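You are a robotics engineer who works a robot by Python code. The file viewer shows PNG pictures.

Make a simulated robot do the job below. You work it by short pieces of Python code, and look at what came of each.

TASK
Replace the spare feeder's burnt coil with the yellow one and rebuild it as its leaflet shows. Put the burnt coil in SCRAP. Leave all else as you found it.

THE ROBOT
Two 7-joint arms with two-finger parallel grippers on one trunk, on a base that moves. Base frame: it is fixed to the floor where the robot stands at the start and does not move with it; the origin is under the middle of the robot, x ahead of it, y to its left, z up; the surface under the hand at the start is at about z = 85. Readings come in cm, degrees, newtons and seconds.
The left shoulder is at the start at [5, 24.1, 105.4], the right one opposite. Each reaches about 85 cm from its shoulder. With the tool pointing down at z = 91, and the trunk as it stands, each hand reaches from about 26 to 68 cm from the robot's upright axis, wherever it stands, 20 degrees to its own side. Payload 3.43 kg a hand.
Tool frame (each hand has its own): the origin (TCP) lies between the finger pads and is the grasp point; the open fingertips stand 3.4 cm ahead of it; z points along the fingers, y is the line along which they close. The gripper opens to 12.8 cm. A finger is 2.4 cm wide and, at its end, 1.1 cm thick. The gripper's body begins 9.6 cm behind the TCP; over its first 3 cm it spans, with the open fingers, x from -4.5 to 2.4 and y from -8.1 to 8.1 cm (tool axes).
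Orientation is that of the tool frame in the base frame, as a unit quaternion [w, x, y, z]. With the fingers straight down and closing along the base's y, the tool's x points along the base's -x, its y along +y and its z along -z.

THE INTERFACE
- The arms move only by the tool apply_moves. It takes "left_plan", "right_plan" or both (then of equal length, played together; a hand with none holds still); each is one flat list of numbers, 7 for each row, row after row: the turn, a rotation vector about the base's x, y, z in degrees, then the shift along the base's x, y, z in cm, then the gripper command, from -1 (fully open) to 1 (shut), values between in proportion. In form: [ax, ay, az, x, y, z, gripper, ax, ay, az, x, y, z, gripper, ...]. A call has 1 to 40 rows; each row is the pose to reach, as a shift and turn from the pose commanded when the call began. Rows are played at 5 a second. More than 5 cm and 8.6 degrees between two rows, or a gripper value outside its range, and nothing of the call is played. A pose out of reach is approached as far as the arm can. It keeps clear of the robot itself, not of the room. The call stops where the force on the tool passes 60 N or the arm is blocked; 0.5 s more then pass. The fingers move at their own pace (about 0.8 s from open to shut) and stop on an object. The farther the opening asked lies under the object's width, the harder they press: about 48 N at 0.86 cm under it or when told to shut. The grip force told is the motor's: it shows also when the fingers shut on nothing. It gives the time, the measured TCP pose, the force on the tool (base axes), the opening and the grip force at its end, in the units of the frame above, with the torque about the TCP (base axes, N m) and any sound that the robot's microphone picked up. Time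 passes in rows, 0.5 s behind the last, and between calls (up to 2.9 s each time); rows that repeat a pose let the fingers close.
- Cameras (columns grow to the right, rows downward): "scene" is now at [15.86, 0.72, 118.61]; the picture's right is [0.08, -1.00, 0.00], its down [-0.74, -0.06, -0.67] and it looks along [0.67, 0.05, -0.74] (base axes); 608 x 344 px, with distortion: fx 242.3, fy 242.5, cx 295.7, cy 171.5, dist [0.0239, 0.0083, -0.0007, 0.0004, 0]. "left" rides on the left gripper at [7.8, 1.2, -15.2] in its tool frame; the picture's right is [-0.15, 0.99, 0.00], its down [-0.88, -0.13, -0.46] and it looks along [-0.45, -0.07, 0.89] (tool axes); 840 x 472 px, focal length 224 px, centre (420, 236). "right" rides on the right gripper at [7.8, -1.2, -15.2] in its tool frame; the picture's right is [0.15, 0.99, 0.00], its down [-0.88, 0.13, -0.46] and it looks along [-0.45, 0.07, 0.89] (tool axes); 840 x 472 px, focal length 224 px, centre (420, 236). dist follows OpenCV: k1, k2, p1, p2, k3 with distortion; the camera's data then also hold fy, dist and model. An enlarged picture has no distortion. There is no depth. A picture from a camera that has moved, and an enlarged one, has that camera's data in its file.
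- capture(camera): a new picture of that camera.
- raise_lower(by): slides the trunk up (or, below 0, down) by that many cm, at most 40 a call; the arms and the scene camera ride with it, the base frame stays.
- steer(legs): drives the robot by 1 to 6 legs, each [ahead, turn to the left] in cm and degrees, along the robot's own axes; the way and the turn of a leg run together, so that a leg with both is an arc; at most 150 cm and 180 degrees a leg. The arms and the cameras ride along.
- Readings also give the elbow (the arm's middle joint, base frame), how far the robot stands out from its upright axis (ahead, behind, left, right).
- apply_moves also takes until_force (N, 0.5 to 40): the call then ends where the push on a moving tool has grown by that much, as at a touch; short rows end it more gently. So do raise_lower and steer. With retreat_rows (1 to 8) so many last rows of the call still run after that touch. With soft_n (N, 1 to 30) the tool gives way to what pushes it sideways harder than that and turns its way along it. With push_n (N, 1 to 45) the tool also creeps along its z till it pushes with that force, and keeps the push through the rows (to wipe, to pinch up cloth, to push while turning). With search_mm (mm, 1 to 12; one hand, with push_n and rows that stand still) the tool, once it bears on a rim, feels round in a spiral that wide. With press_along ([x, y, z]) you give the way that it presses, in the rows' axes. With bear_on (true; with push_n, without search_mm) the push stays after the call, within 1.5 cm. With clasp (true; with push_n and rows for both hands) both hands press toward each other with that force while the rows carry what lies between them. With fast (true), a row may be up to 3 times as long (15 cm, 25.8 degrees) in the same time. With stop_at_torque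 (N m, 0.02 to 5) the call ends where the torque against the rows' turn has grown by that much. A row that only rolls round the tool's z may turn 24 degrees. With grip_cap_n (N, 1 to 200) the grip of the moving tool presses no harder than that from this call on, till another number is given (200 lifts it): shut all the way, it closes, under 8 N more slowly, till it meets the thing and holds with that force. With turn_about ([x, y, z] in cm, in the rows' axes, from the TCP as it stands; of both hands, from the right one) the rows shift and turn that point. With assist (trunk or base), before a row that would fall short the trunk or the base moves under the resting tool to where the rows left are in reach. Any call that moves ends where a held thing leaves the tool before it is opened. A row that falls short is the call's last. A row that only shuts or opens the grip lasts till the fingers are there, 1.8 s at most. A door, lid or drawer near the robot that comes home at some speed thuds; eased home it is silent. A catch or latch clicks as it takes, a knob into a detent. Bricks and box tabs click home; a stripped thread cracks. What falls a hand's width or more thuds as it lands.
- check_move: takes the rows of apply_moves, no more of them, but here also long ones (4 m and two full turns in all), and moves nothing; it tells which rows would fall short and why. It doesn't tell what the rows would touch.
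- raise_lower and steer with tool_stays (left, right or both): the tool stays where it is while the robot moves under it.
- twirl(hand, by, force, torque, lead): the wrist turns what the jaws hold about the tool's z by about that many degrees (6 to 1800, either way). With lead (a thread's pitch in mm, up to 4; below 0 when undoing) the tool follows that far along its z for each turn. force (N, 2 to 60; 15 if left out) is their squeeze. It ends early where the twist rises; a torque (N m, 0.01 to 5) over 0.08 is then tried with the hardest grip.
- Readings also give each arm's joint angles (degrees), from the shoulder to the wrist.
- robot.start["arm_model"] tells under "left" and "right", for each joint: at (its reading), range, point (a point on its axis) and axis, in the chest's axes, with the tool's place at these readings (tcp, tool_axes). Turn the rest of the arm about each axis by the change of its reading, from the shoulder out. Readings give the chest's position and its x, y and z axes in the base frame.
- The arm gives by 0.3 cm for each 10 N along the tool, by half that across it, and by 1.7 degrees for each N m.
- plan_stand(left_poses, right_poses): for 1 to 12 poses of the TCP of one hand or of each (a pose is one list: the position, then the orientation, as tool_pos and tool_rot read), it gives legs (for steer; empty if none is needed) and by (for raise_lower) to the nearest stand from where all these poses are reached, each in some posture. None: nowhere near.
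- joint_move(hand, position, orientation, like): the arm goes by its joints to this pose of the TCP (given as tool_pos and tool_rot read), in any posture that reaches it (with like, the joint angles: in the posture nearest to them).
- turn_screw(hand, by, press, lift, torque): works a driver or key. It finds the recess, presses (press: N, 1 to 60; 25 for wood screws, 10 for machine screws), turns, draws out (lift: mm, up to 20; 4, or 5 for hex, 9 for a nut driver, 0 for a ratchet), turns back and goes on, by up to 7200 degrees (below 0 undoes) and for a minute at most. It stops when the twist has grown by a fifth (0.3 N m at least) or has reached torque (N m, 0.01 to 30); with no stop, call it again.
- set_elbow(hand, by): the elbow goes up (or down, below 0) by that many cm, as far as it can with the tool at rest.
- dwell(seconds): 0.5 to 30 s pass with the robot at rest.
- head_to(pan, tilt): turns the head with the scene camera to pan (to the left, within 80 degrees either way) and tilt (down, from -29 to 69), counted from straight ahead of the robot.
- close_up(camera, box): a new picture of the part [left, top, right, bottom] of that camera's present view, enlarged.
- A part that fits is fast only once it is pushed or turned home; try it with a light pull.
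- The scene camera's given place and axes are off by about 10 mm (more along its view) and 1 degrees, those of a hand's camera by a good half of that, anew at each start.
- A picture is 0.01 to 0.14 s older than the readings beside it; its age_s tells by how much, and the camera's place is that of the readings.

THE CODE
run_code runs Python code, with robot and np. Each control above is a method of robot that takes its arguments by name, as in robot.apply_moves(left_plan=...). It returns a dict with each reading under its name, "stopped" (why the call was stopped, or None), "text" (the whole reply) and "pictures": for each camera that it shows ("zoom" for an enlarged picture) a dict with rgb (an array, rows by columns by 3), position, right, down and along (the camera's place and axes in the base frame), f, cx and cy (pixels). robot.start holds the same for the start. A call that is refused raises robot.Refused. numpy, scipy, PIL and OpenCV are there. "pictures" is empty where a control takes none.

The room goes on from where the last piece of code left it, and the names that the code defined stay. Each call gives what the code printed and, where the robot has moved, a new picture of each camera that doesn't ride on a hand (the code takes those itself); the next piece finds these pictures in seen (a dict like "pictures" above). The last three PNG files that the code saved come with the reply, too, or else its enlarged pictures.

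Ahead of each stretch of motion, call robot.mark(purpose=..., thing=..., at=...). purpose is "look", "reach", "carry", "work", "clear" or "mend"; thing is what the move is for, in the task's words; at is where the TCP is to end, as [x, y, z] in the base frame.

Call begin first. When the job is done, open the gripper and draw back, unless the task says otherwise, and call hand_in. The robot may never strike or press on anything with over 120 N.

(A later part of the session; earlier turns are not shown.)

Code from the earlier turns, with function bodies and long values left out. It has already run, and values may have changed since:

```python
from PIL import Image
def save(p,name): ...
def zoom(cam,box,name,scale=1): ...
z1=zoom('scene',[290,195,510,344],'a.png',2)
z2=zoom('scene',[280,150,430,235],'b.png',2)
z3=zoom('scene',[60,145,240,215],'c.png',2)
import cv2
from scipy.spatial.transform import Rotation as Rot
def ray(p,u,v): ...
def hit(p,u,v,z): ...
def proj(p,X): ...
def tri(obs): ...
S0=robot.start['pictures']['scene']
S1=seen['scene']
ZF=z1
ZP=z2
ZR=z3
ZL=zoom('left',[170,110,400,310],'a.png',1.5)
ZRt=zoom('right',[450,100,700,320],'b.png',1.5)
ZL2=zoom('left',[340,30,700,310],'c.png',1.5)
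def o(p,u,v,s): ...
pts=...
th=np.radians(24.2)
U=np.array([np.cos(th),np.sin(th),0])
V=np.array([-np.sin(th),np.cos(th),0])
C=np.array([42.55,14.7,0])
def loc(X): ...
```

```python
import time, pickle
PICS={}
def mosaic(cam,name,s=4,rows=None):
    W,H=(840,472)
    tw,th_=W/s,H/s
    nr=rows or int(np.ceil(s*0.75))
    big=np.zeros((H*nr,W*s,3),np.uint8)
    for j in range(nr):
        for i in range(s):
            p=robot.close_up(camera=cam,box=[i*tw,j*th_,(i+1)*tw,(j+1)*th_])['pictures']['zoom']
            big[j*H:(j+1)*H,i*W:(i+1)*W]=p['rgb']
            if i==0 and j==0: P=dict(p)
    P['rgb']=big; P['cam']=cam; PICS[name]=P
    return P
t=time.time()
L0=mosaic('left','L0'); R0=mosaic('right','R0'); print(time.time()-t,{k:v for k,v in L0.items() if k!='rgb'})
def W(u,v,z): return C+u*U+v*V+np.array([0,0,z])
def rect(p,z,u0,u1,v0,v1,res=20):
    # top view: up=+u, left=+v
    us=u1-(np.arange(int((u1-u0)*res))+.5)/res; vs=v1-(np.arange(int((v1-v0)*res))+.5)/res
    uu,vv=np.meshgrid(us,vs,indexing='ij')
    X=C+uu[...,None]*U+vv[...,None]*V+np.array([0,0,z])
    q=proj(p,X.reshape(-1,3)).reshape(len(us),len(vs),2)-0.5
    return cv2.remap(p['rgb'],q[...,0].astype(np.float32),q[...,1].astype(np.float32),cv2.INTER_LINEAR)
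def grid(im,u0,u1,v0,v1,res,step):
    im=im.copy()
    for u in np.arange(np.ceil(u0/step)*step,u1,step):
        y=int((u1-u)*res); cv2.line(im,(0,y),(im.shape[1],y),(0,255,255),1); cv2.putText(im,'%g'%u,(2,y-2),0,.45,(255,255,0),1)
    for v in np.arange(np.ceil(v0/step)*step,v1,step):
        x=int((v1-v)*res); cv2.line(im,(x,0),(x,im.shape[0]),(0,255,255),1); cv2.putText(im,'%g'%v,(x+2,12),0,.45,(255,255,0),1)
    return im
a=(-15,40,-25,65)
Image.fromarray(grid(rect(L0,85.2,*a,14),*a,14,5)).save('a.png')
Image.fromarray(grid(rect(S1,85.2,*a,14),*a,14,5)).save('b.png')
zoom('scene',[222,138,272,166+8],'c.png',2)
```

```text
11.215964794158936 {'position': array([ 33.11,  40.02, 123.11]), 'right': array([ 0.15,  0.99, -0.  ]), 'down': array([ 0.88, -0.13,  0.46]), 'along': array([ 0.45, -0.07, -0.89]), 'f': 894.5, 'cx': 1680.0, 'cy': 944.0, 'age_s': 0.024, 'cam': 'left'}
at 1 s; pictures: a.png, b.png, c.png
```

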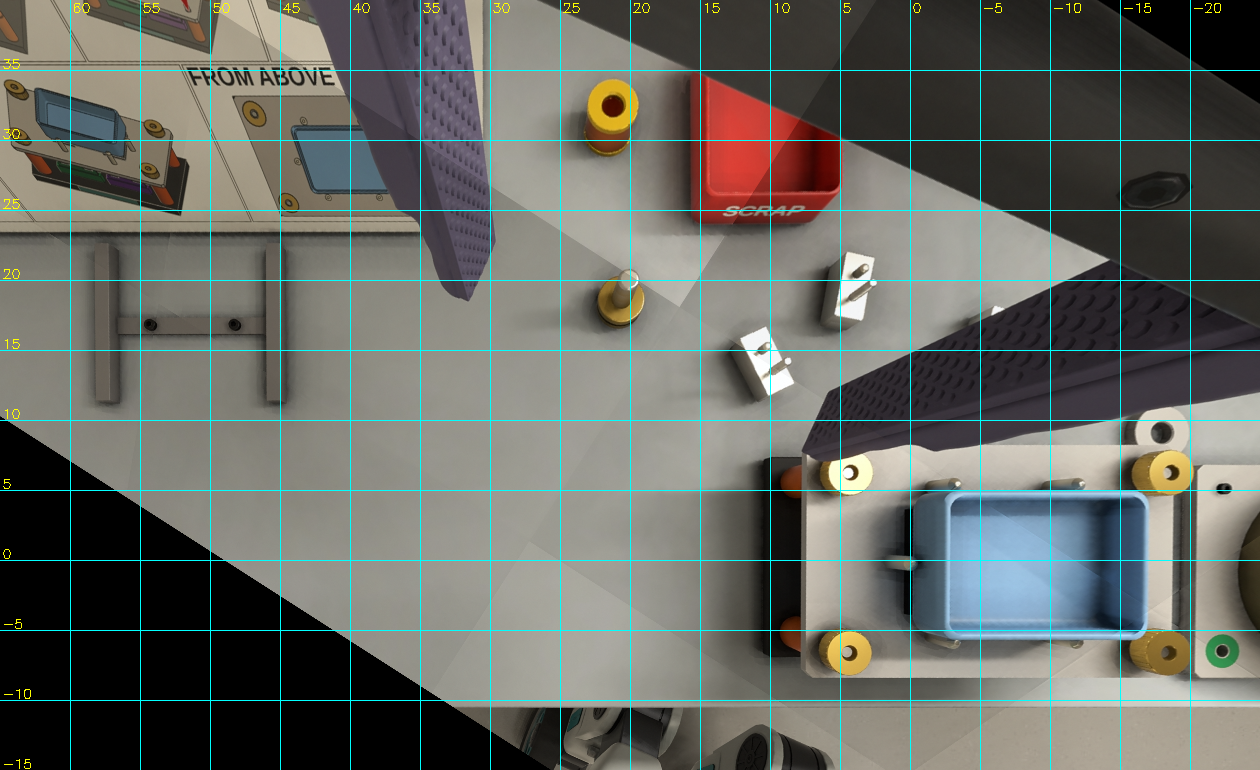

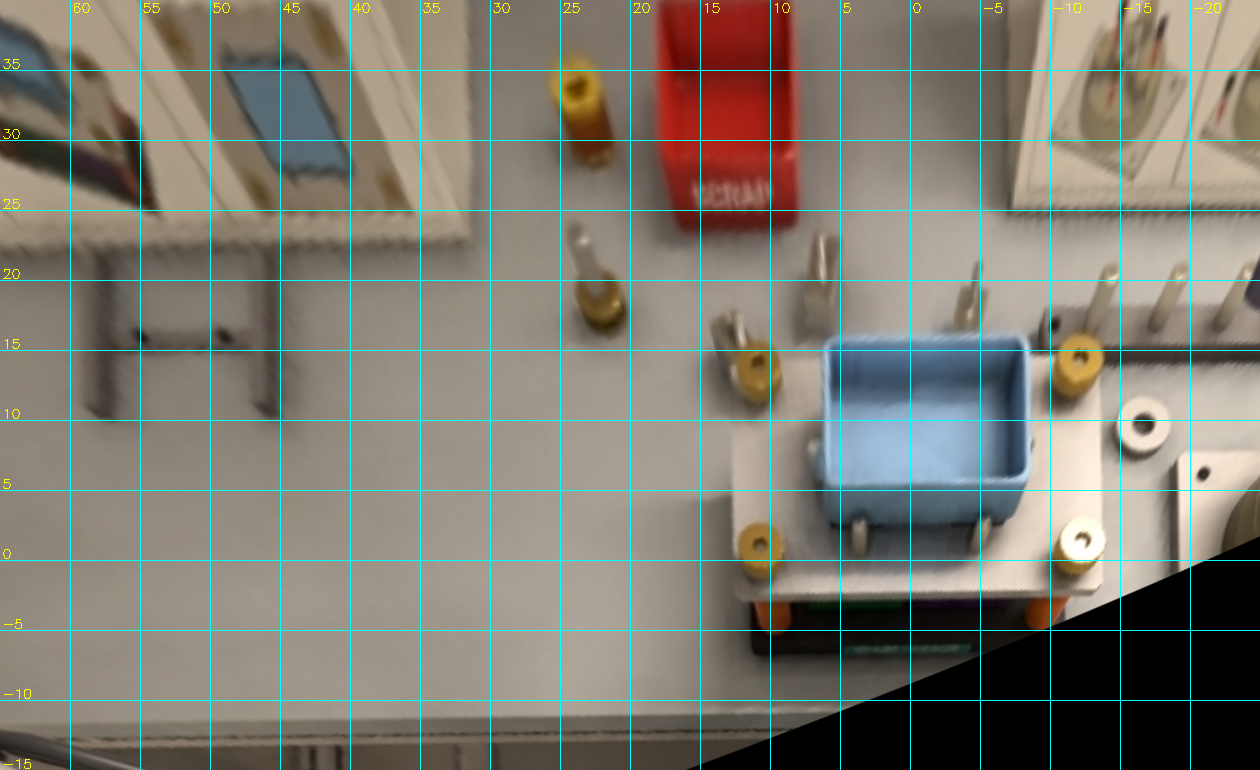

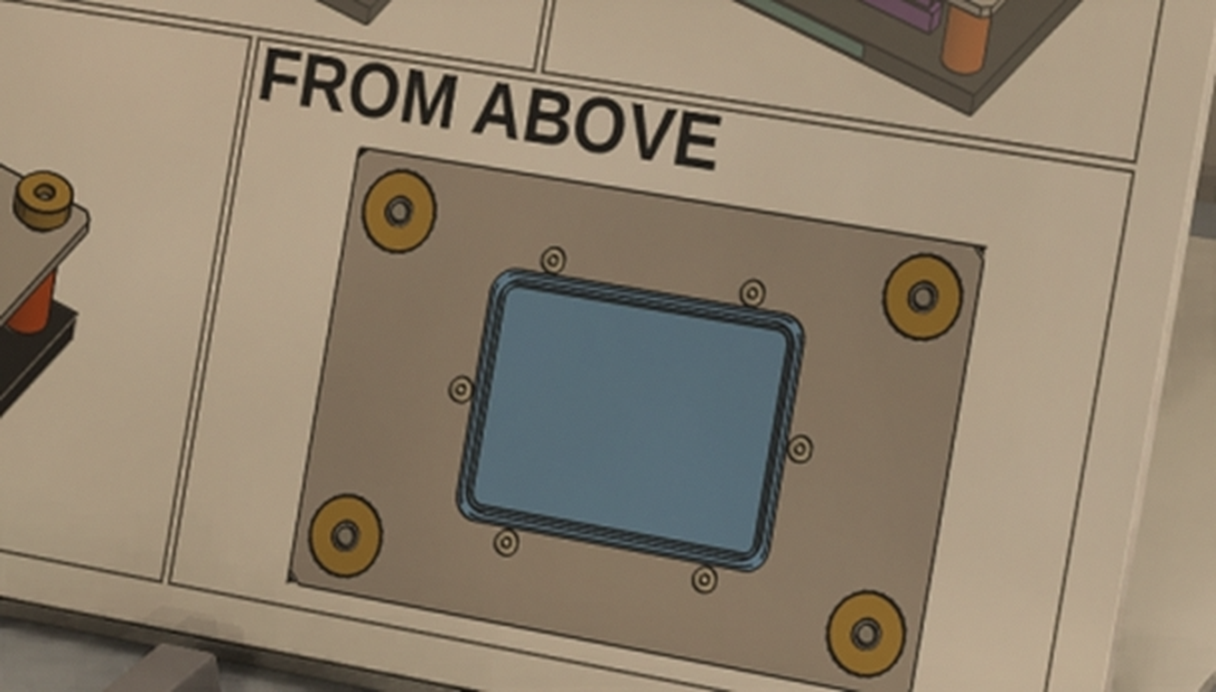

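```python
RD=Rot.from_quat([0,1,0,0])  # fingers down, yaw 0
def Ryaw(y): return Rot.from_euler('z',y,degrees=True)*RD
def q2R(q): return Rot.from_quat([q[1],q[2],q[3],q[0]])
def R2q(R): q=R.as_quat(); return [q[3],q[0],q[1],q[2]]
def gcmd(w): return float(np.clip(1-2*w/12.8,-1,1))
LAST=robot.start
CMD={h:dict(p=np.array(robot.start[h+'_tool_pos'],float),R=q2R(robot.start[h+'_tool_rot']),g=-1.0) for h in('left','right')}
def meas(h,r=None):
    r=r or LAST
    return np.array(r[h+'_tool_pos'],float),q2R(r[h+'_tool_rot'])
def rvec(R): return (R*RD.inv()).as_rotvec(degrees=True)
def sync(h):
    p,R=meas(h); CMD[h]['p']=p; CMD[h]['R']=R
def show(r,hs=('left',)):
    global LAST; LAST=r
    print('t',r['clock'],'stopped:',r['stopped'])
    for h in hs:
        p,R=meas(h,r)
        print(h,'p',p,'loc',loc(p),'rv',rvec(R),'F',r[h+'_force'],'T',r[h+'_ft_torque'],'open',r[h+'_opening'],'grip',r[h+'_grip_force'],'\n   q',r[h+'_joint angles'],'elbow',r[h+'_elbow'])
    known=('clock','left_','right_','trunk travel','robot x','stands out','chest ','head pan')
    for l in r['text'].split('\n'):
        if not l.startswith(known): print('  |',l)
def path(h,wps,step=3.5,astep=7.5,rnd=2.5,n=None,ease=True):
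    """wps: list of (pos, Rot or None, grip cmd or None). smooth rows through them"""
    P=[CMD[h]['p']];Rs=[CMD[h]['R']];G=[CMD[h]['g']]
    for p,R,g in wps:
        P.append(np.array(p,float));Rs.append(R if R is not None else Rs[-1]);G.append(g if g is not None else G[-1])
    # dense polyline with rounded corners
    dense=[]
    def at(i,t):
        dR=(Rs[i+1]*Rs[i].inv()).as_rotvec()
        return P[i]+(P[i+1]-P[i])*t, Rot.from_rotvec(dR*t)*Rs[i], G[i]+(G[i+1]-G[i])*t
    Ls=[max(np.linalg.norm(P[i+1]-P[i]),1e-6) for i in range(len(P)-1)]
    for i in range(len(P)-1):
        for t in np.linspace(0,1,101)[:-1]:
            p,R,g=at(i,t); s=t*Ls[i]
            for k,d in ((i,s),(i+1,s-Ls[i])):
                if 0<k<len(P)-1:
                    r=min(rnd,Ls[k-1]/2,Ls[k]/2)
                    if r>0 and abs(d)<r:
                        a=P[k]+(P[k-1]-P[k])/Ls[k-1]*r;b=P[k]+(P[k+1]-P[k])/Ls[k]*r;w=(d+r)/(2*r)
                        p=(1-w)**2*a+2*w*(1-w)*P[k]+w*w*b
            dense.append((p,R,g))
    dense.append((P[-1],Rs[-1],G[-1]))
    c=np.cumsum([0]+[max(np.linalg.norm(dense[i+1][0]-dense[i][0])/step,np.degrees((dense[i+1][1]*dense[i][1].inv()).magnitude())/astep,abs(dense[i+1][2]-dense[i][2])/0.5,1e-9) for i in range(len(dense)-1)])
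    T=c[-1]
    if n is None: n=int(np.ceil(T+(2 if ease and T>1.0 else 0)-1e-6)) or 1
    if ease and n>2:
        v=np.ones(n); v[0]=0.4; v[-1]=0.25
        if n>4: v[1]=0.8; v[-2]=0.6
        s=np.cumsum(v)/v.sum()*T
    else: s=np.arange(1,n+1)/n*T
    out=[]
    for x in s:
        k=int(np.clip(np.searchsorted(c,x-1e-9),1,len(dense)-1)); w=(x-c[k-1])/(c[k]-c[k-1])
        out.append((dense[k-1][0]*(1-w)+dense[k][0]*w,Rot.from_rotvec((dense[k][1]*dense[k-1][1].inv()).as_rotvec()*w)*dense[k-1][1],dense[k-1][2]*(1-w)+dense[k][2]*w))
    return out
def flat(h,rows):
    out=[]
    for p,R,g in rows: out+= list((R*CMD[h]['R'].inv()).as_rotvec(degrees=True))+list(p-CMD[h]['p'])+[float(np.clip(g,-1,1))]
    return [float(x) for x in out]
def play(left=None,right=None,**kw):
    d={h:r for h,r in (('left',left),('right',right)) if r}
    n=max(len(r) for r in d.values())
    d={h:r+[r[-1]]*(n-len(r)) for h,r in d.items()}
    r=robot.apply_moves(**{h+'_plan':flat(h,rows) for h,rows in d.items()},**kw)
    show(r,tuple(d))
    for h,rows in d.items():
        CMD[h]=dict(p=rows[-1][0].copy(),R=rows[-1][1],g=rows[-1][2])
        if r['stopped'] or any(k in kw for k in('push_n','soft_n','search_mm')): sync(h)
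    return r
def check(left=None,right=None):
    d={h:r for h,r in (('left',left),('right',right)) if r}
    n=max(len(r) for r in d.values())
    d={h:r+[r[-1]]*(n-len(r)) for h,r in d.items()}
    r=robot.check_move(**{h+'_plan':flat(h,rows) for h,rows in d.items()}); print(n,'rows:',r['text']); return r
YT=24.2-90
check(left=path('left',[(W(0,0,104),Ryaw(YT),gcmd(10)),(W(0,0,95),None,None),(W(0,0,100),None,None),(W(0,38,100),None,None),(W(0,38,88.6),None,None)]),right=path('right',[([42,-22,108],None,None)]))
check(left=path('left',[(W(0,0,104),Ryaw(YT),gcmd(10)),(W(-5,-9,95),None,None),(W(5,-9,95),None,None),(W(30,21,95),None,None),(W(30,21,88.6),None,None)]),right=path('right',[([42,-22,108],None,None)]))
```

```text
28 rows: every row is in reach
30 rows: left hand would fall short: row 11, 12, 13, 14, 15, 16, 17, 18, 19, 20, 27, 28, 29, 30 (row 11: joint 2 at its end (1 is at the shoulder); short by 3.6 cm and 0.0 degrees; another posture of the arm reaches the last pose; with assist the robot looks for a place from which the rows are in reach)
at 1 s; pictures: scene
```

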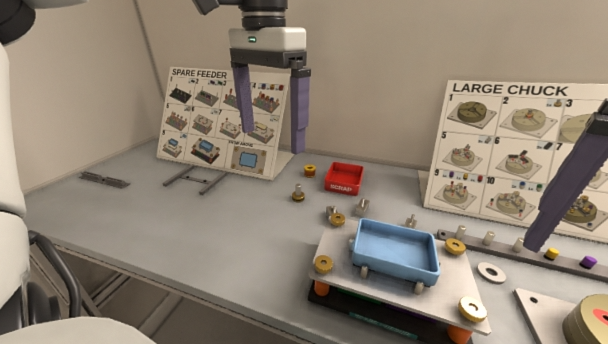

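```python
from scipy.optimize import least_squares
AM=robot.start['arm_model']
def fk(h,q,allp=False):
    m=AM[h]; R=np.eye(3); t=np.zeros(3); pts=[]
    for i in range(7):
        a=np.array(m['axis'][i]);a=a/np.linalg.norm(a);p=np.array(m['point'][i])
        pts.append(R@p+t)
        Ri=Rot.from_rotvec(a*np.radians(q[i]-m['at'][i])).as_matrix()
        t=R@(p-Ri@p)+t; R=R@Ri
    P=R@np.array(m['tcp'])+t; Rt=R@np.array(m['tool_axes']).T
    return (P,Rt,pts) if allp else (P,Rt)
def iks(h,p,R,chest=(0,0,105.45),head=0,n=25,seed=0):
    Rz=Rot.from_euler('z',-head,degrees=True).as_matrix()
    p=Rz@(np.array(p)-np.array(chest)); Rm=Rz@R.as_matrix()
    lo,hi=np.array(AM[h]['range']).T; rng=np.random.default_rng(seed); out=[]
    for k in range(n):
        q0=lo+(hi-lo)*rng.uniform(.1,.9,7)
        def f(q):
            P,Rt=fk(h,q); m=np.minimum(q-lo,hi-q)
            return np.r_[(P-p)*3,Rot.from_matrix(Rt@Rm.T).as_rotvec()*150,0.3*np.exp(-m/8)]
        s=least_squares(f,q0,bounds=(lo,hi),max_nfev=60)
        if np.linalg.norm(s.fun[:6])<0.3: out.append((np.minimum(s.x-lo,hi-s.x).min(),s.x))
    out.sort(key=lambda a:-a[0]); return out
for h,name,p,y in [('left','FR',W(-5.15,-9.15,95.2),YT),('left','BR',W(5.15,-9.15,95.2),YT),('left','FL',W(-5.15,9.15,95.2),YT),('left','mid',W(3,0,91),YT),('left','coil',W(30,21.5,88.7),YT),('left','scrap',W(29,11,92),YT),('right','plate',W(0,0,95.2),24+50),('right','plate',W(0,0,105),24-50),('right','FR',W(-5.15,-9.15,95.2),24)]:
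    s=iks(h,p,Ryaw(y),n=8); print(h,name,p,[(round(a,1),np.round(b).astype(int).tolist()) for a,b in s[:3]])
print(robot.plan_stand(left_poses=[list(W(u,v,z))+R2q(Ryaw(YT)) for u,v,z in [(-5.15,-9.15,95.2),(5.15,-9.15,95.2),(30,21.5,88.7),(29,11,92),(0,38,88.6),(3,0,91)]])['text'])
```

```text
left FR [41.6   4.24 95.2 ] [(np.float64(8.9), [148, 3, -138, 96, -26, 63, 163]), (np.float64(8.9), [148, 3, -138, 96, -26, 63, 163]), (np.float64(5.6), [101, 19, -79, 96, -78, 103, -166])]
left BR [51.    8.47 95.2 ] [(np.float64(13.4), [131, 10, -131, 76, -42, 76, 159]), (np.float64(8.8), [126, 14, -122, 76, -51, 81, 163])]
left FL [34.1  20.93 95.2 ] [(np.float64(5.6), [-21, 141, 37, 124, -47, 69, 166]), (np.float64(4.0), [157, 40, -141, 124, -48, 71, 168]), (np.float64(4.0), [157, 40, -141, 124, -48, 71, 168])]
left mid [45.29 15.93 91.  ] [(np.float64(8.8), [137, 25, -136, 100, -50, 67, 163]), (np.float64(0.3), [-55, 147, 61, 100, -63, 78, 171])]
left coil [61.1  46.61 88.7 ] [(np.float64(16.9), [101, 13, 116, 19, -120, -92, -96]), (np.float64(16.9), [101, 13, 117, 19, -121, -91, -96]), (np.float64(16.6), [97, 13, 90, 19, 86, 96, 83])]
left scrap [64.49 36.62 92.  ] []
right plate [42.55 14.7  95.2 ] [(np.float64(6.1), [115, -17, -98, 57, 119, -91, -2]), (np.float64(1.6), [129, -21, -120, 56, -35, 80, 168])]
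right plate [ 42.55  14.7  105.  ] [(np.float64(1.1), [123, -22, -93, 40, 122, -103, 90]), (np.float64(1.1), [123, -22, -93, 40, -58, 103, -90]), (np.float64(1.1), [123, -22, -93, 40, -58, 103, -90])]
right FR [41.6   4.24 95.2 ] [(np.float64(27.4), [117, 4, -98, 83, 117, -88, 53]), (np.float64(27.2), [118, 4, -100, 83, -61, 86, -128]), (np.float64(27.0), [116, 4, -98, 83, -63, 88, -127])]
legs: [[15.0, 0.0]]
by: 0.0
at 1 s; pictures: scene
```

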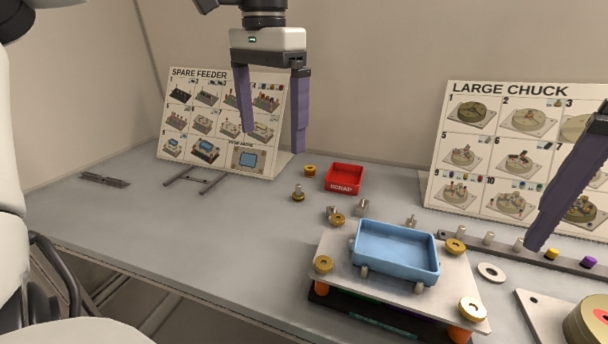

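```python
def ikfam(h,p,R,chest,head,q0,w7=0.0):
    Rz=Rot.from_euler('z',-head,degrees=True).as_matrix()
    p=Rz@(np.array(p)-np.array(chest)); Rm=Rz@R.as_matrix()
    lo,hi=np.array(AM[h]['range']).T.copy(); lo=lo.copy();hi=hi.copy(); lo[6]=-400;hi[6]=400
    def f(q):
        P,Rt=fk(h,q); m=np.minimum(q-lo,hi-q)
        return np.r_[(P-p)*3,Rot.from_matrix(Rt@Rm.T).as_rotvec()*150,0.5*np.exp(-m/10),0.0005*(q-q0)]
    s=least_squares(f,q0,bounds=(lo,hi),max_nfev=80)
    return (np.minimum(s.x-lo,hi-s.x).min() if np.linalg.norm(s.fun[:6])<0.3 else -99),s.x
q0=np.array(AM['left']['at'])
keys={'FL':(-5.15,9.15,95.2),'FR':(-5.15,-9.15,95.2),'FRup':(-5.15,-9.15,100),'BR':(5.15,-9.15,95.2),'mid':(3,0,90),'coil':(30,21.5,88.7),'scrap':(29,11.5,91),'pk1':(7,18,88.7),'pk2':(-4,18,88.7),'pk3':(3,30,88.7),'pk4':(3,45,88.7),'rest':(16,51,90)}
print(list(keys))
for head,ah,tz in [(-15,0,0),(-20,0,0),(-25,0,0),(-30,0,0),(-20,0,6),(-25,0,6),(-20,5,0),(-20,5,6),(-15,8,0),(-20,-4,0),(-30,-5,0)]:
    a=np.radians(head/2); ch=(ah*np.cos(a),ah*np.sin(a),105.45+tz)
    res=[ikfam('left',W(*k),Ryaw(YT),ch,head,q0) for k in keys.values()]
    print(head,ah,tz,[int(m) for m,q in res],[int(q[6]) for m,q in res])
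```

```text
['FL', 'FR', 'FRup', 'BR', 'mid', 'coil', 'scrap', 'pk1', 'pk2', 'pk3', 'pk4', 'rest']
-15 0 0 [8, 5, 4, 6, 20, 19, 13, 9, 0, 0, -99, 0] [0, 16, 15, -2, -1, -70, -59, -23, -6, -42, -76, -94]
-20 0 0 [4, 11, 10, 13, 23, 30, 22, 4, -99, 15, 5, -99] [1, 18, 17, 0, 0, -67, -57, -24, -9, -48, -78, -97]
-25 0 0 [1, 17, 16, 19, 19, 27, 29, 1, -99, 8, 0, -99] [0, 20, 18, 0, 1, -65, -54, -25, -14, -51, -82, -101]
-30 0 0 [-99, 19, 21, 24, 15, 9, 26, 16, -99, 0, -99, -99] [0, 22, 19, 1, 1, -64, -53, -32, -23, -54, -86, -106]
-20 0 6 [-99, 10, 11, 12, 21, 24, 18, 11, -99, 3, 1, 5] [4, 20, 18, 0, 2, -68, -57, -26, -15, -49, -81, -97]
-25 0 6 [-99, 16, 17, 19, 17, 35, 29, 7, -99, 2, 0, 3] [10, 22, 20, 2, 3, -64, -54, -28, -21, -53, -85, -101]
-20 5 0 [-99, 13, 12, 17, 12, 27, 30, 1, -99, 6, 0, -99] [2, 25, 24, 5, 5, -61, -49, -24, -16, -53, -84, -101]
-20 5 6 [-99, 12, 13, 16, 10, 33, 30, 7, -99, 1, 0, 3] [10, 28, 26, 7, 8, -60, -48, -27, -25, -55, -122, -101]
-15 8 0 [-99, 7, 7, 13, 10, 30, 29, 2, -99, 9, 1, -99] [-2, 28, 27, 8, 7, -59, -47, -22, -16, -52, -84, -99]
-20 -4 0 [11, 9, 8, 9, 23, 15, 11, 7, 4, 0, 11, 0] [-1, 12, 11, -6, -4, -75, -65, -25, -8, -42, -74, -96]
-30 -5 0 [7, 20, 18, 21, 26, 29, 28, 1, 0, 9, 0, -99] [-3, 15, 13, -3, -2, -71, -60, -27, -12, -49, -79, -102]
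at 1 s; pictures: none, as the robot has not moved
```

```python
AX={h:[np.array(a)/np.linalg.norm(a) for a in AM[h]['axis']] for h in AM}; PT={h:np.array(AM[h]['point']) for h in AM}
def rod(a,t):
    K=np.array([[0,-a[2],a[1]],[a[2],0,-a[0]],[-a[1],a[0],0]]); return np.eye(3)+np.sin(t)*K+(1-np.cos(t))*K@K
def fkj(h,q):
    m=AM[h]; R=np.eye(3); t=np.zeros(3); ps=[];ax=[]
    for i in range(7):
        a=AX[h][i];p=PT[h][i]; ps.append(R@p+t); ax.append(R@a)
        Ri=rod(a,np.radians(q[i]-m['at'][i])); t=R@(p-Ri@p)+t; R=R@Ri
    P=R@np.array(m['tcp'])+t; Rt=R@np.array(m['tool_axes']).T
    ps=np.array(ps);ax=np.array(ax)
    return P,Rt,np.vstack([np.cross(ax,P-ps).T,ax.T*30]),ps
def newton(h,q,p,Rm,it=30):
    q=q.copy()
    for k in range(it):
        P,Rt,J,ps=fkj(h,q); e=np.r_[p-P,30*Rot.from_matrix(Rm@Rt.T).as_rotvec()]
        if np.linalg.norm(e)<0.03: return q,J,ps
        d=np.degrees(J.T@np.linalg.solve(J@J.T+0.5*np.eye(6),e)); q+=d*min(1,15/np.abs(d).max())
    return None,None,None
def best(h,p,R,chest,head,q0,span=14):
    Rz=Rot.from_euler('z',-head,degrees=True).as_matrix()
    p=Rz@(np.array(p)-np.array(chest)); Rm=Rz@R.as_matrix()
    lo,hi=np.array(AM[h]['range']).T
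    q,J,ps=newton(h,np.array(q0,float),p,Rm,80)
    if q is None: return -99,np.zeros(7),np.zeros(3)
    mg=lambda q:np.minimum(q-lo,hi-q)[:6].min()
    B=(mg(q),q,ps[3])
    for sg in(1,-1):
        qq,JJ=q,J; n0=np.linalg.svd(J)[2][-1]*sg
        for k in range(span):
            n=np.linalg.svd(JJ)[2][-1]; n=n*np.sign(n@n0); n0=n
            qq,JJ,pp=newton(h,qq+8*n,p,Rm)
            if qq is None: break
            if mg(qq)>B[0]: B=(mg(qq),qq,pp[3])
    return B
for head,ah,tz in [(-20,0,0)]:
    a=np.radians(head/2); ch=(ah*np.cos(a),ah*np.sin(a),105.45+tz)
    for k,v in keys.items():
        m,q,e=best('left',W(*v),Ryaw(YT),ch,head,q0); print(k,int(m),np.round(q).astype(int),e)
print(list(keys))
for head,ah,tz in [(0,0,0),(-15,0,0),(-15,0,-6),(-20,0,-6),(-20,0,-12),(-25,0,-6),(-20,-3,0),(-20,-3,-6),(-25,-4,0),(-25,-4,-6),(-30,-5,-6),(-20,0,12)]:
    a=np.radians(head/2); ch=(ah*np.cos(a),ah*np.sin(a),105.45+tz)
    res=[best('left',W(*k),Ryaw(YT),ch,head,q0) for k in keys.values()]
    print(head,ah,tz,[int(m) for m,q,e in res])
```

```text
FL 4 [ 19 128   2 139 130 -77  -7] [ 0.87 48.65 18.6 ]
FR 12 [-53 134  73 116 117 -88  20] [23.81 44.91 13.36]
FRup 11 [-54 135  81 111 120 -97  20] [23.98 44.61 13.58]
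BR 13 [-49 133  60 100 117 -87   0] [22.68 45.5  13.96]
mid 23 [-33 119  39 121 112 -80   0] [15.2  50.52 12.79]
coil 30 [-35 115  15  59 119 -82 -68] [14.39 52.01  9.94]
scrap 21 [-43 125  22  61 125 -82 -58] [18.86 49.03 12.33]
pk1 4 [ -55   76   75  124   94 -110  -24] [ 0.57 54.64 -3.67]
pk2 -2 [ -63   68   89  146  105 -111   -9] [-3.86 53.54 -4.54]
pk3 -2 [ -64   53   93  127   92 -118  -45] [-10.32  50.16  -7.22]
pk4 -5 [ -71   42  102  108   83 -117  -79] [-15.67  46.37  -6.52]
rest -1 [ -63   67   99   68   65 -116  -98] [-4.39 53.4  -4.37]
['FL', 'FR', 'FRup', 'BR', 'mid', 'coil', 'scrap', 'pk1', 'pk2', 'pk3', 'pk4', 'rest']
0 0 0 [19, -12, -14, -13, 2, -7, -99, 25, 10, 11, 4, 33]
-15 0 0 [8, 5, 5, 7, 21, 19, 13, 10, 0, 0, -3, 0]
-15 0 -6 [15, 5, 2, 6, 22, 20, 13, 1, 0, -5, -10, -6]
-20 0 -6 [12, 11, 9, 13, 26, 26, 21, -1, -2, -8, -11, -9]
-20 0 -12 [15, 8, 4, 9, 20, 20, 15, -11, -12, -23, -18, -17]
-25 0 -6 [9, 17, 13, 18, 23, 27, 24, -4, -5, -9, -10, -9]
-20 -3 0 [10, 10, 10, 10, 24, 20, 14, 7, 2, -1, -2, 0]
-20 -3 -6 [17, 9, 7, 10, 25, 21, 14, 0, -1, -8, -9, -7]
-25 -4 0 [8, 16, 15, 17, 27, 28, 20, 3, 1, -1, -5, -1]
-25 -4 -6 [15, 15, 11, 15, 27, 25, 21, -2, -3, -8, -10, -8]
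-30 -5 -6 [14, 18, 14, 19, 27, 26, 23, -5, -5, -10, -11, -9]
-20 0 12 [-2, 8, 10, 10, 20, 15, 13, 17, -3, 8, 6, 12]
at 1 s; pictures: none, as the robot has not moved
```

```python
for head,ah,tz in [(-20,0,-4)]:
    a=np.radians(head/2); ch=(ah*np.cos(a),ah*np.sin(a),105.45+tz)
    for k,v in keys.items():
        m,q,e=best('left',W(*v),Ryaw(YT),ch,head,q0,45); print(k,int(m),np.round(q).astype(int),e)
print(list(keys))
for head,ah,tz in [(-15,0,0),(-17,0,0),(-20,0,0),(-17,0,-5),(-20,0,-6),(-20,-3,0),(-20,-3,-6),(-25,-4,0),(-25,-4,-6)]:
    a=np.radians(head/2); ch=(ah*np.cos(a),ah*np.sin(a),105.45+tz)
    res=[best('left',W(*k),Ryaw(YT),ch,head,q0,45) for k in keys.values()]
    print(head,ah,tz,[int(m) for m,q,e in res])
```

```text
FL 9 [   2  106   34  134  128 -103    8] [ 6.31 53.66  9.52]
FR 11 [-54 135  81 112 119 -96  20] [24.05 44.73 13.3 ]
FRup 10 [ -55  137   89  106  121 -104   21] [24.62 43.95 13.66]
BR 13 [-50 133  67  96 117 -95   0] [22.85 45.4  13.89]
mid 26 [-29 120  42 118 117 -85  -1] [14.53 50.24 13.85]
coil 27 [-31 119  11  57 123 -85 -70] [14.73 51.01 12.12]
scrap 22 [-42 125  29  58 121 -89 -58] [18.71 48.97 12.62]
pk1 8 [  95  -15   72  122 -105 -103 -155] [35.27 18.08  3.45]
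pk2 0 [ -66   72  101  143  114 -115   -6] [-2.18 54.21 -2.74]
pk3 19 [ 103    5   73  125 -110  -95 -178] [34.78 28.55  7.62]
pk4 38 [ 130   28   76  106 -122  -75 -180] [24.9  40.48 17.35]
rest 32 [ 136   45   81   65 -129  -82 -155] [19.2  47.33 14.98]
['FL', 'FR', 'FRup', 'BR', 'mid', 'coil', 'scrap', 'pk1', 'pk2', 'pk3', 'pk4', 'rest']
-15 0 0 [8, 5, 5, 7, 21, 19, 13, 10, 0, 18, 35, 36]
-17 0 0 [6, 8, 8, 10, 24, 24, 16, 7, 0, 17, 35, 36]
-20 0 0 [4, 12, 11, 13, 23, 30, 21, 8, -2, 16, 36, 37]
-17 0 -5 [12, 7, 5, 9, 25, 24, 17, 5, 0, 20, 38, 32]
-20 0 -6 [12, 11, 9, 13, 26, 26, 21, 8, -2, 21, 35, 30]
-20 -3 0 [10, 10, 10, 10, 24, 20, 14, 8, 2, 20, 37, 35]
-20 -3 -6 [17, 9, 7, 10, 25, 21, 14, 8, -1, 22, 37, 30]
-25 -4 0 [8, 16, 15, 17, 27, 28, 20, 15, 1, 20, 38, 34]
-25 -4 -6 [15, 15, 11, 15, 27, 25, 21, 13, -3, 24, 36, 28]
at 1 s; pictures: none, as the robot has not moved
```

```python
def bestF(h,p,Rm,q0):
    lo,hi=np.array(AM[h]['range']).T.copy(); lo=lo.copy(); lo[1]=85
    mg=lambda q:np.minimum(q-lo,hi-q)[:6].min()
    B=(-99,np.zeros(7))
    q,J,ps=newton(h,np.array(q0,float),p,Rm,80)
    if q is None: return B
    B=(mg(q),q)
    for sg in(1,-1):
        qq,JJ=q,J; n0=np.linalg.svd(J)[2][-1]*sg
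        for k in range(22):
            n=np.linalg.svd(JJ)[2][-1]; n=n*np.sign(n@n0); n0=n
            qq,JJ,pp=newton(h,qq+8*n,p,Rm)
            if qq is None or (mg(qq)<-25 and k>3): break
            if mg(qq)>B[0]: B=(mg(qq),qq)
    return B
for z in (-16.7,-10.2):
  print('z rel',z)
  for d in (22,26,30,35,40,48,55):
    row=[];qs=q0.copy()
    for ph in (-20,-10,0,15,30,45,60,75):
        a=np.radians(ph); m,q=bestF('left',np.array([5+d*np.cos(a),24.1+d*np.sin(a),z]),Ryaw(ph).as_matrix(),qs)
        if m>-20: qs=q
        row.append(int(m))
        if d==30 and z<-15: print('    ',ph,np.round(q).astype(int))
    print(d,row)
```

```text
z rel -16.7
22 [0, 0, 0, 0, 0, 0, 0, 0]
26 [8, 8, 8, 8, 8, 8, 8, 8]
     -20 [-58 140  71 127 111 -78  61]
     -10 [-52 132  62 127 111 -77  60]
     0 [-36 128  42 127 114 -72  58]
     15 [-14 127  14 127 118 -67  56]
     30 [ 14 107  -8 127 107 -85  63]
     45 [ 76 107 -64 127 101 -97  66]
     60 [ 83 122 -71 127 101 -98  66]
     75 [  91  136  -75  127   99 -102   67]
30 [7, 13, 16, 16, 16, 16, 16, 11]
35 [2, 9, 16, 27, 27, 27, 26, 14]
40 [-3, 4, 11, 23, 29, 29, 28, 19]
48 [-12, -4, 2, 13, 25, 29, 29, 27]
55 [-26, -14, -7, 3, 13, 25, 30, 30]
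z rel -10.2
22 [6, 6, 6, 6, 6, 6, 6, 5]
26 [12, 13, 13, 13, 13, 13, 13, 7]
30 [8, 15, 21, 21, 21, 21, 18, 10]
35 [2, 10, 17, 26, 27, 26, 21, 12]
40 [-2, 5, 12, 24, 28, 27, 24, 16]
48 [-13, -4, 3, 14, 24, 28, 26, 22]
55 [-28, -17, -7, 3, 13, 24, 26, 27]
at 1 s; pictures: none, as the robot has not moved
```

```python
robot.mark(purpose='reach',thing="the spare feeder's tray",at=[48.9,20.6,107.6])
r=robot.steer(legs=[[-4,-23]]); show(r,('left','right')); print(r['robot x, y, heading'],r['chest position'],r['chest axes'])
sync('left');sync('right')
L1=mosaic('left','L1'); L1['tool']=meas('left')
L0['tool']=meas('left',robot.start)
Image.fromarray(L1['rgb']).resize((1680,708),Image.LANCZOS).save('a.png')
```

```text
t 3.3 stopped: None
left p [ 48.94  20.44 107.58] loc [  8.18   2.62 107.58] rv [ -0.12   0.   -23.18] F [0.1, -0.3, 0.0] T [0.03, -0.02, 0.04] open 12.81 grip 0.1 
   q [-17.0, 130.3, 33.1, 88.0, 128.5, -100.1, 19.4] elbow [26.28, 39.15, 124.78]
right p [ 34.55 -20.85 106.25] loc [-21.87 -29.15 106.25] rv [  0.12   0.   -23.18] F [0.2, -0.5, 0.0] T [0.0, 0.0, -0.01] open 12.81 grip 0.1 
   q [110.2, 13.9, -72.1, 78.6, -73.6, 115.2, -108.4] elbow [15.23, -39.58, 116.79]
[-3.62, 0.47, -23.6] [-4.04, 0.83, 105.33] [[0.9193, -0.3934, 0.0], [0.3934, 0.9193, 0.0002], [0.0, -0.0002, 1.0]]
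at 3 s; pictures: scene, a.png
```

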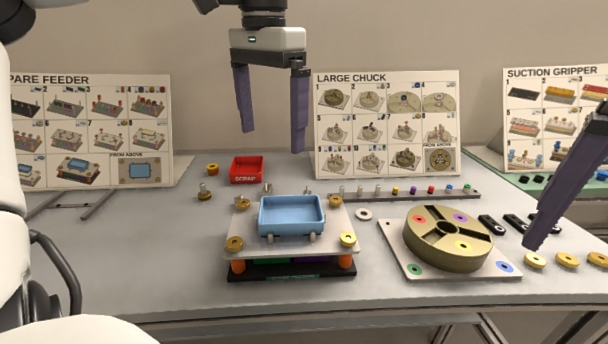

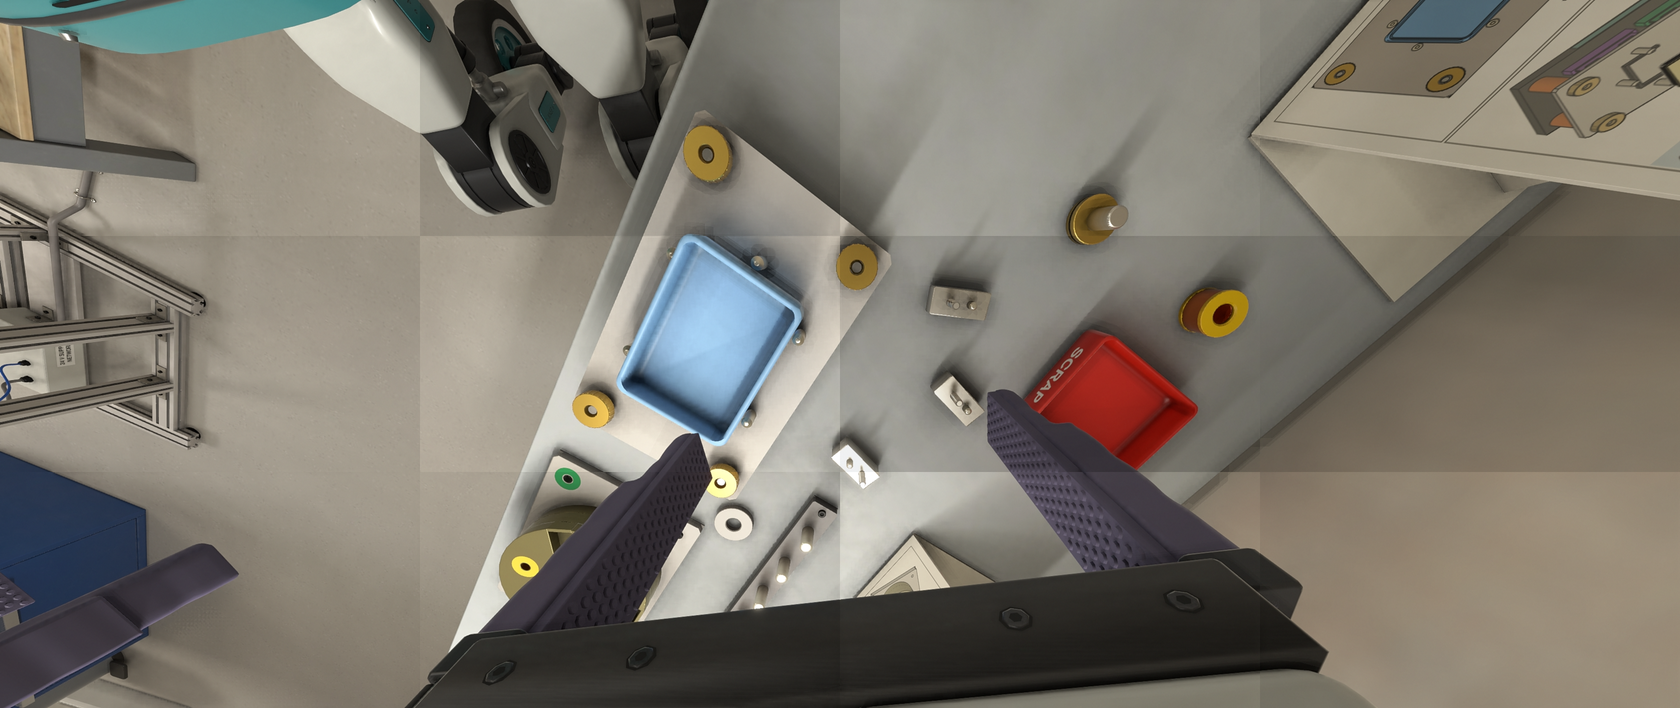

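```python
robot.mark(purpose='reach',thing="the spare feeder's tray",at=list(W(0,0,96.6)))
rows=path('left',[(W(0,0,101),Ryaw(YT),gcmd(9.8))]); check(left=rows)
r=play(left=rows)
def shot(name,s=4,view=True):
    P=mosaic('left',name,s); P['tool']=meas('left'); P['open']=LAST['left_opening']
    if view: Image.fromarray(P['rgb']).resize((1680,int(1680*P['rgb'].shape[0]/P['rgb'].shape[1])),Image.LANCZOS).save('a.png')
    return P
L2=shot('L2')
```

```text
8 rows: every row is in reach
t 5.3 stopped: None
left p [ 42.47  14.65 101.12] loc [ -0.09  -0.01 101.12] rv [  0.24  -0.12 -65.76] F [0.6, 0.1, -0.6] T [-0.03, -0.01, 0.0] open 9.85 grip 0.0 
   q [-19.7, 125.5, 39.9, 110.4, 126.0, -91.6, -3.4] elbow [27.1, 40.53, 122.84]
  | left joints allow a turn about the tool's z of: [170.0, -190.0]
at 5 s; pictures: scene, a.png
```

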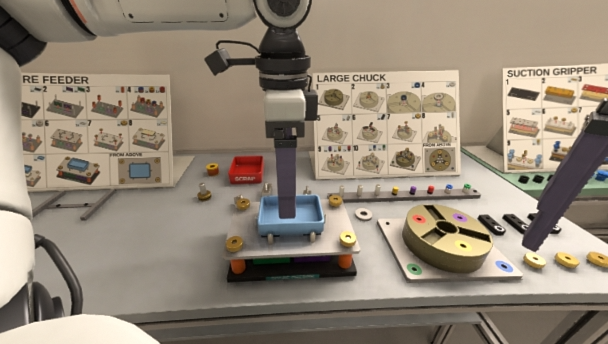

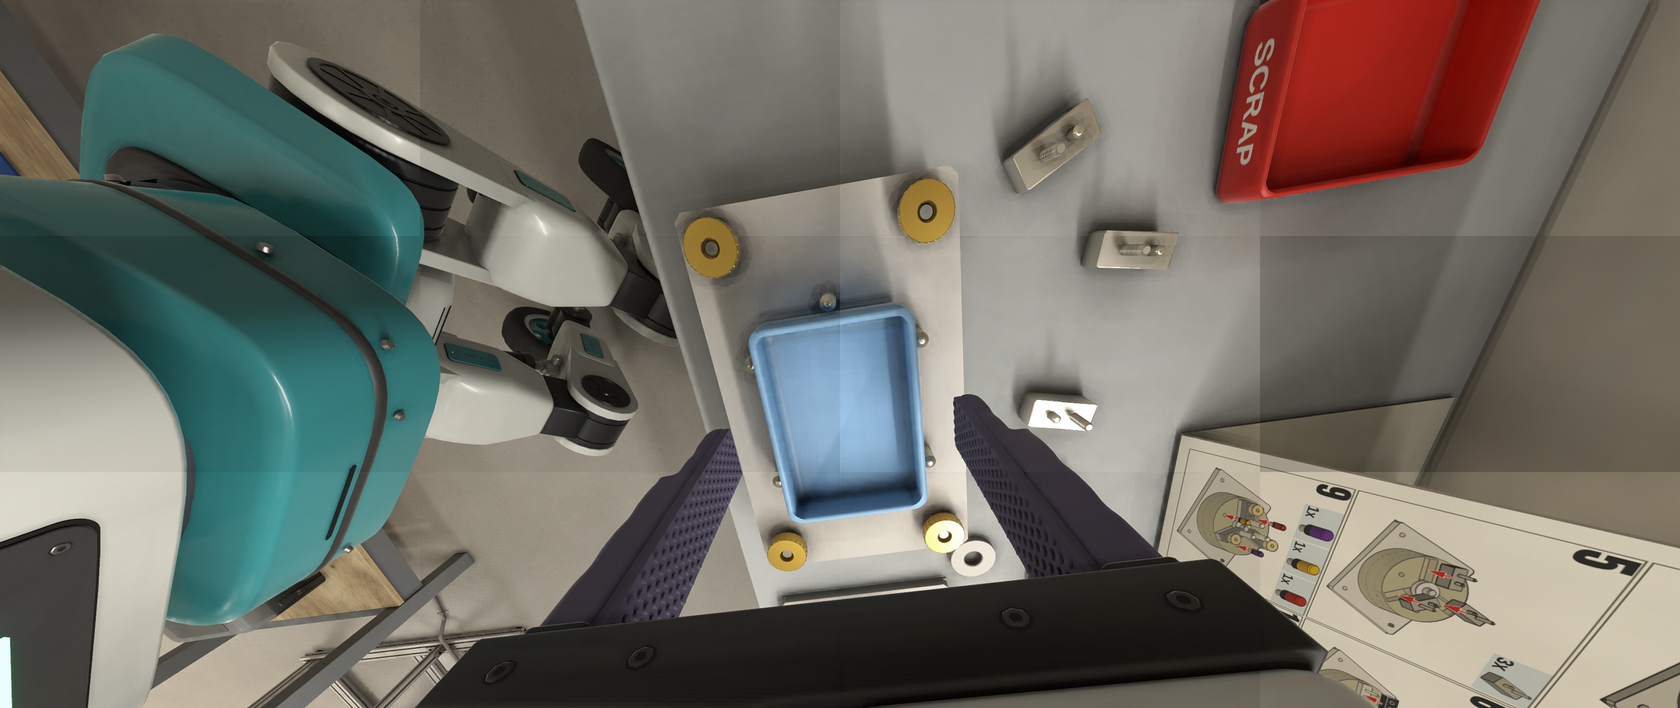

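```python
def patch(p,X,half=2.0,res=60):
    n=int(2*half*res); a=half-(np.arange(n)+.5)/res
    uu,vv=np.meshgrid(a,a,indexing='ij')
    Y=np.array(X)+uu[...,None]*U+vv[...,None]*V
    q=proj(p,Y.reshape(-1,3)).reshape(n,n,2)-0.5
    return cv2.remap(p['rgb'],q[...,0].astype(np.float32),q[...,1].astype(np.float32),cv2.INTER_CUBIC)
F={'FL':W(-5.15,9.15,92.8),'BL':W(5.15,9.15,92.8),'FR':W(-5.15,-9.15,92.8),'BR':W(5.15,-9.15,92.8),'washer':np.array([57.5,2.8,85.9]),'coil':np.array([61,46.8,87.8]),'green':hit(L1,567*2,478*2,86.0)}
Image.fromarray(np.vstack([np.hstack([patch(p,X,2.0,55) for X in F.values()]) for p in (L0,L1,L2,R0)])).save('a.png')
for p in (L0,L1,L2):
    t,R=p['tool']; print(R.inv().apply(p['position']-t),R.inv().apply(p['right']).round(4).tolist(),R.inv().apply(p['along']).round(4).tolist())
```

```text
[  7.83   1.17 -15.46] [-0.1475, 0.9891, 0.001] [-0.4503, -0.068, 0.8903]
[  7.69   1.02 -15.54] [-0.1462, 0.9893, -0.0035] [-0.451, -0.0634, 0.8902]
[  7.73   1.12 -15.45] [-0.1463, 0.9893, -0.0028] [-0.4504, -0.0641, 0.8905]
at 5 s; pictures: a.png
```

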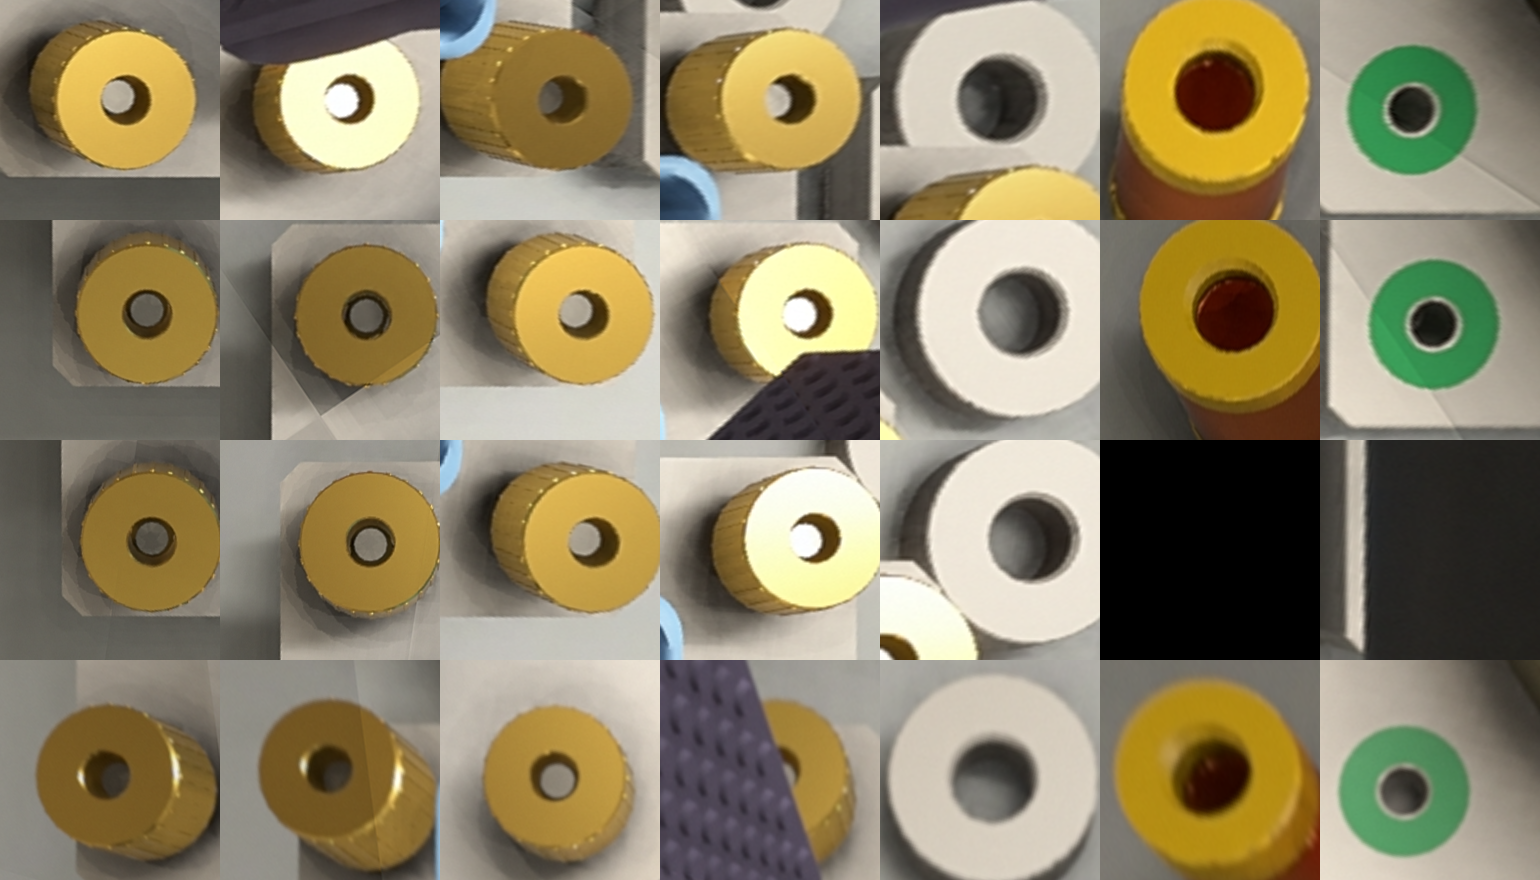

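```python
from scipy.ndimage import map_coordinates, gaussian_filter
from scipy.optimize import minimize
def circfit(p,X,radii,srch=1.0,res=60,sc=(0.94,1.06),c0=(0,0)):
    half=max(radii)*1.1+srch+0.3+max(abs(c0[0]),abs(c0[1]))
    im=patch(p,X,half,res); n=im.shape[0]; half=n/res/2
    im=patch(p,X,half+1e-9,res)
    f=np.sqrt(im.astype(float)/255)
    gx=np.stack([gaussian_filter(f[...,c],1.3,order=(0,1)) for c in range(3)],-1); gy=np.stack([gaussian_filter(f[...,c],1.3,order=(1,0)) for c in range(3)],-1)
    # coarse: correlation
    yy,xx=np.mgrid[-int(max(radii)*sc[1]*res)-3:int(max(radii)*sc[1]*res)+4,-int(max(radii)*sc[1]*res)-3:int(max(radii)*sc[1]*res)+4]
    rr=np.hypot(xx,yy)+1e-9
    Jxx=(gx*gx).sum(-1);Jyy=(gy*gy).sum(-1);Jxy=(gx*gy).sum(-1); nrm=(Jxx+Jyy)**0.75+1e-4
    A=((Jxx-Jyy)/nrm).astype(np.float32);B=(2*Jxy/nrm).astype(np.float32)
    bestv=(-1e9,)
    for s in np.linspace(sc[0],sc[1],9):
        ring=sum(np.exp(-(rr-r*s*res)**2/2)/(r*s) for r in radii)
        S=cv2.filter2D(A,-1,(ring*(xx*xx-yy*yy)/rr**2).astype(np.float32))+cv2.filter2D(B,-1,(ring*2*xx*yy/rr**2).astype(np.float32))
        Y,Xx=np.mgrid[:n,:n]; S[np.hypot(Y-(n/2-c0[0]*res),Xx-(n/2-c0[1]*res))>srch*res]=-1e9
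        k=np.unravel_index(S.argmax(),S.shape)
        if S[k]>bestv[0]: bestv=(S[k],k[1],k[0],s)
    t=np.linspace(0,2*np.pi,120,endpoint=False)
    def cost(a):
        v=0
        for i,r in enumerate(radii):
            c=[a[1]+a[2+i]*np.sin(t),a[0]+a[2+i]*np.cos(t)]
            g=np.sqrt(sum((map_coordinates(gx[...,k],c,order=1)*np.cos(t)+map_coordinates(gy[...,k],c,order=1)*np.sin(t))**2 for k in range(3)))
            v-=np.sqrt(g).mean()
        return v
    a0=np.array([bestv[1],bestv[2]]+[r*bestv[3]*res for r in radii],float)
    a=minimize(cost,a0,method='Nelder-Mead',options=dict(initial_simplex=np.vstack([a0,a0+np.eye(len(a0))*1.0]),xatol=.02,fatol=1e-6)).x
    Y=np.array(X)+(half-(a[1]+.5)/res)*U+(half-(a[0]+.5)/res)*V
    vis=im.copy()
    for r in a[2:]: 
        for tt in t[::4]: cv2.circle(vis,(int(round(a[0]+r*np.cos(tt))),int(round(a[1]+r*np.sin(tt)))),1,(255,0,255),-1)
    return dict(X=Y,uv=proj(p,Y),r=a[2:]/res,vis=cv2.resize(vis,(240,240),interpolation=cv2.INTER_AREA))
RAD={'FL':(1.28,.45),'BL':(1.28,.45),'FR':(1.28,.45),'BR':(1.28,.45),'washer':(1.85,.8),'coil':(1.68,.8),'green':(1.17,.5)}
OBS={}
vis=[]
for nm in ('L0','L1','L2'):
    row=[]
    for k,X in F.items():
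        if nm=='L2' and k in('coil','green'): row.append(np.zeros((240,240,3),np.uint8)); continue
        c=circfit(PICS[nm],X,RAD[k]); OBS[nm,k]=c['uv']; row.append(c['vis']); print(nm,k,loc(c['X']),c['r'].round(3).tolist())
    vis.append(np.hstack(row))
Image.fromarray(np.vstack(vis)).save('a.png')
# finger tips
for nm,name in(('L1','b.png'),('L2','c.png')):
    p=PICS[nm]; t,R=p['tool']; w=(12.81 if nm=='L1' else 9.85)/2; out=[]
    for sg in(-1,1):
        c=proj(p,t+R.apply([0,sg*w,3.4])).astype(int); x0,y0=c[0]-100,c[1]-100
        im=cv2.resize(p['rgb'][y0:y0+200,x0:x0+200],None,fx=4,fy=4,interpolation=cv2.INTER_CUBIC)
        for x in(-1.2,1.2):
            for y in (w,w+1.1):
                for z in (3.4,2.4):
                    q=(proj(p,t+R.apply([x,sg*y,z]))-[x0,y0])*4; cv2.circle(im,tuple(q.astype(int).tolist()),3,(255,0,0) if z>3 else (0,255,0),-1)
        out.append(im); print(nm,sg,x0,y0)
    Image.fromarray(np.hstack(out)).save(name)
```

```text
L0 FL [-4.97  8.86 92.8 ] [1.248, 0.45]
L0 BL [ 5.34  8.8  92.8 ] [1.258, 0.446]
L0 FR [-4.97 -9.36 92.8 ] [1.287, 0.426]
L0 BR [ 5.34 -9.53 92.8 ] [1.256, 0.439]
L0 washer [  8.95 -17.21  85.9 ] [1.879, 0.808]
L0 coil [30.33 21.62 87.8 ] [1.663, 0.737]
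L0 green [ -6.34 -21.27  86.  ] [1.168, 0.519]
L1 FL [-4.86  8.47 92.8 ] [1.278, 0.44]
L1 BL [ 5.42  8.48 92.8 ] [1.291, 0.446]
L1 FR [-4.88 -9.77 92.8 ] [1.253, 0.447]
L1 BR [ 5.44 -9.83 92.8 ] [1.259, 0.442]
L1 washer [  9.07 -17.58  85.9 ] [1.888, 0.814]
L1 coil [30.35 21.3  87.8 ] [1.664, 0.739]
L1 green [ -6.23 -21.67  86.  ] [1.172, 0.518]
L2 FL [-5.    8.39 92.8 ] [1.282, 0.444]
L2 BL [ 5.29  8.42 92.8 ] [1.288, 0.443]
L2 FR [-5.02 -9.96 92.8 ] [1.271, 0.449]
L2 BR [ 5.36 -9.97 92.8 ] [1.265, 0.45]
L2 washer [  8.98 -17.78  85.9 ] [1.893, 0.825]
L1 -1 1309 806
L1 1 1865 729
L2 -1 1367 801
L2 1 1796 742
at 5 s; pictures: a.png, b.png, c.png
```

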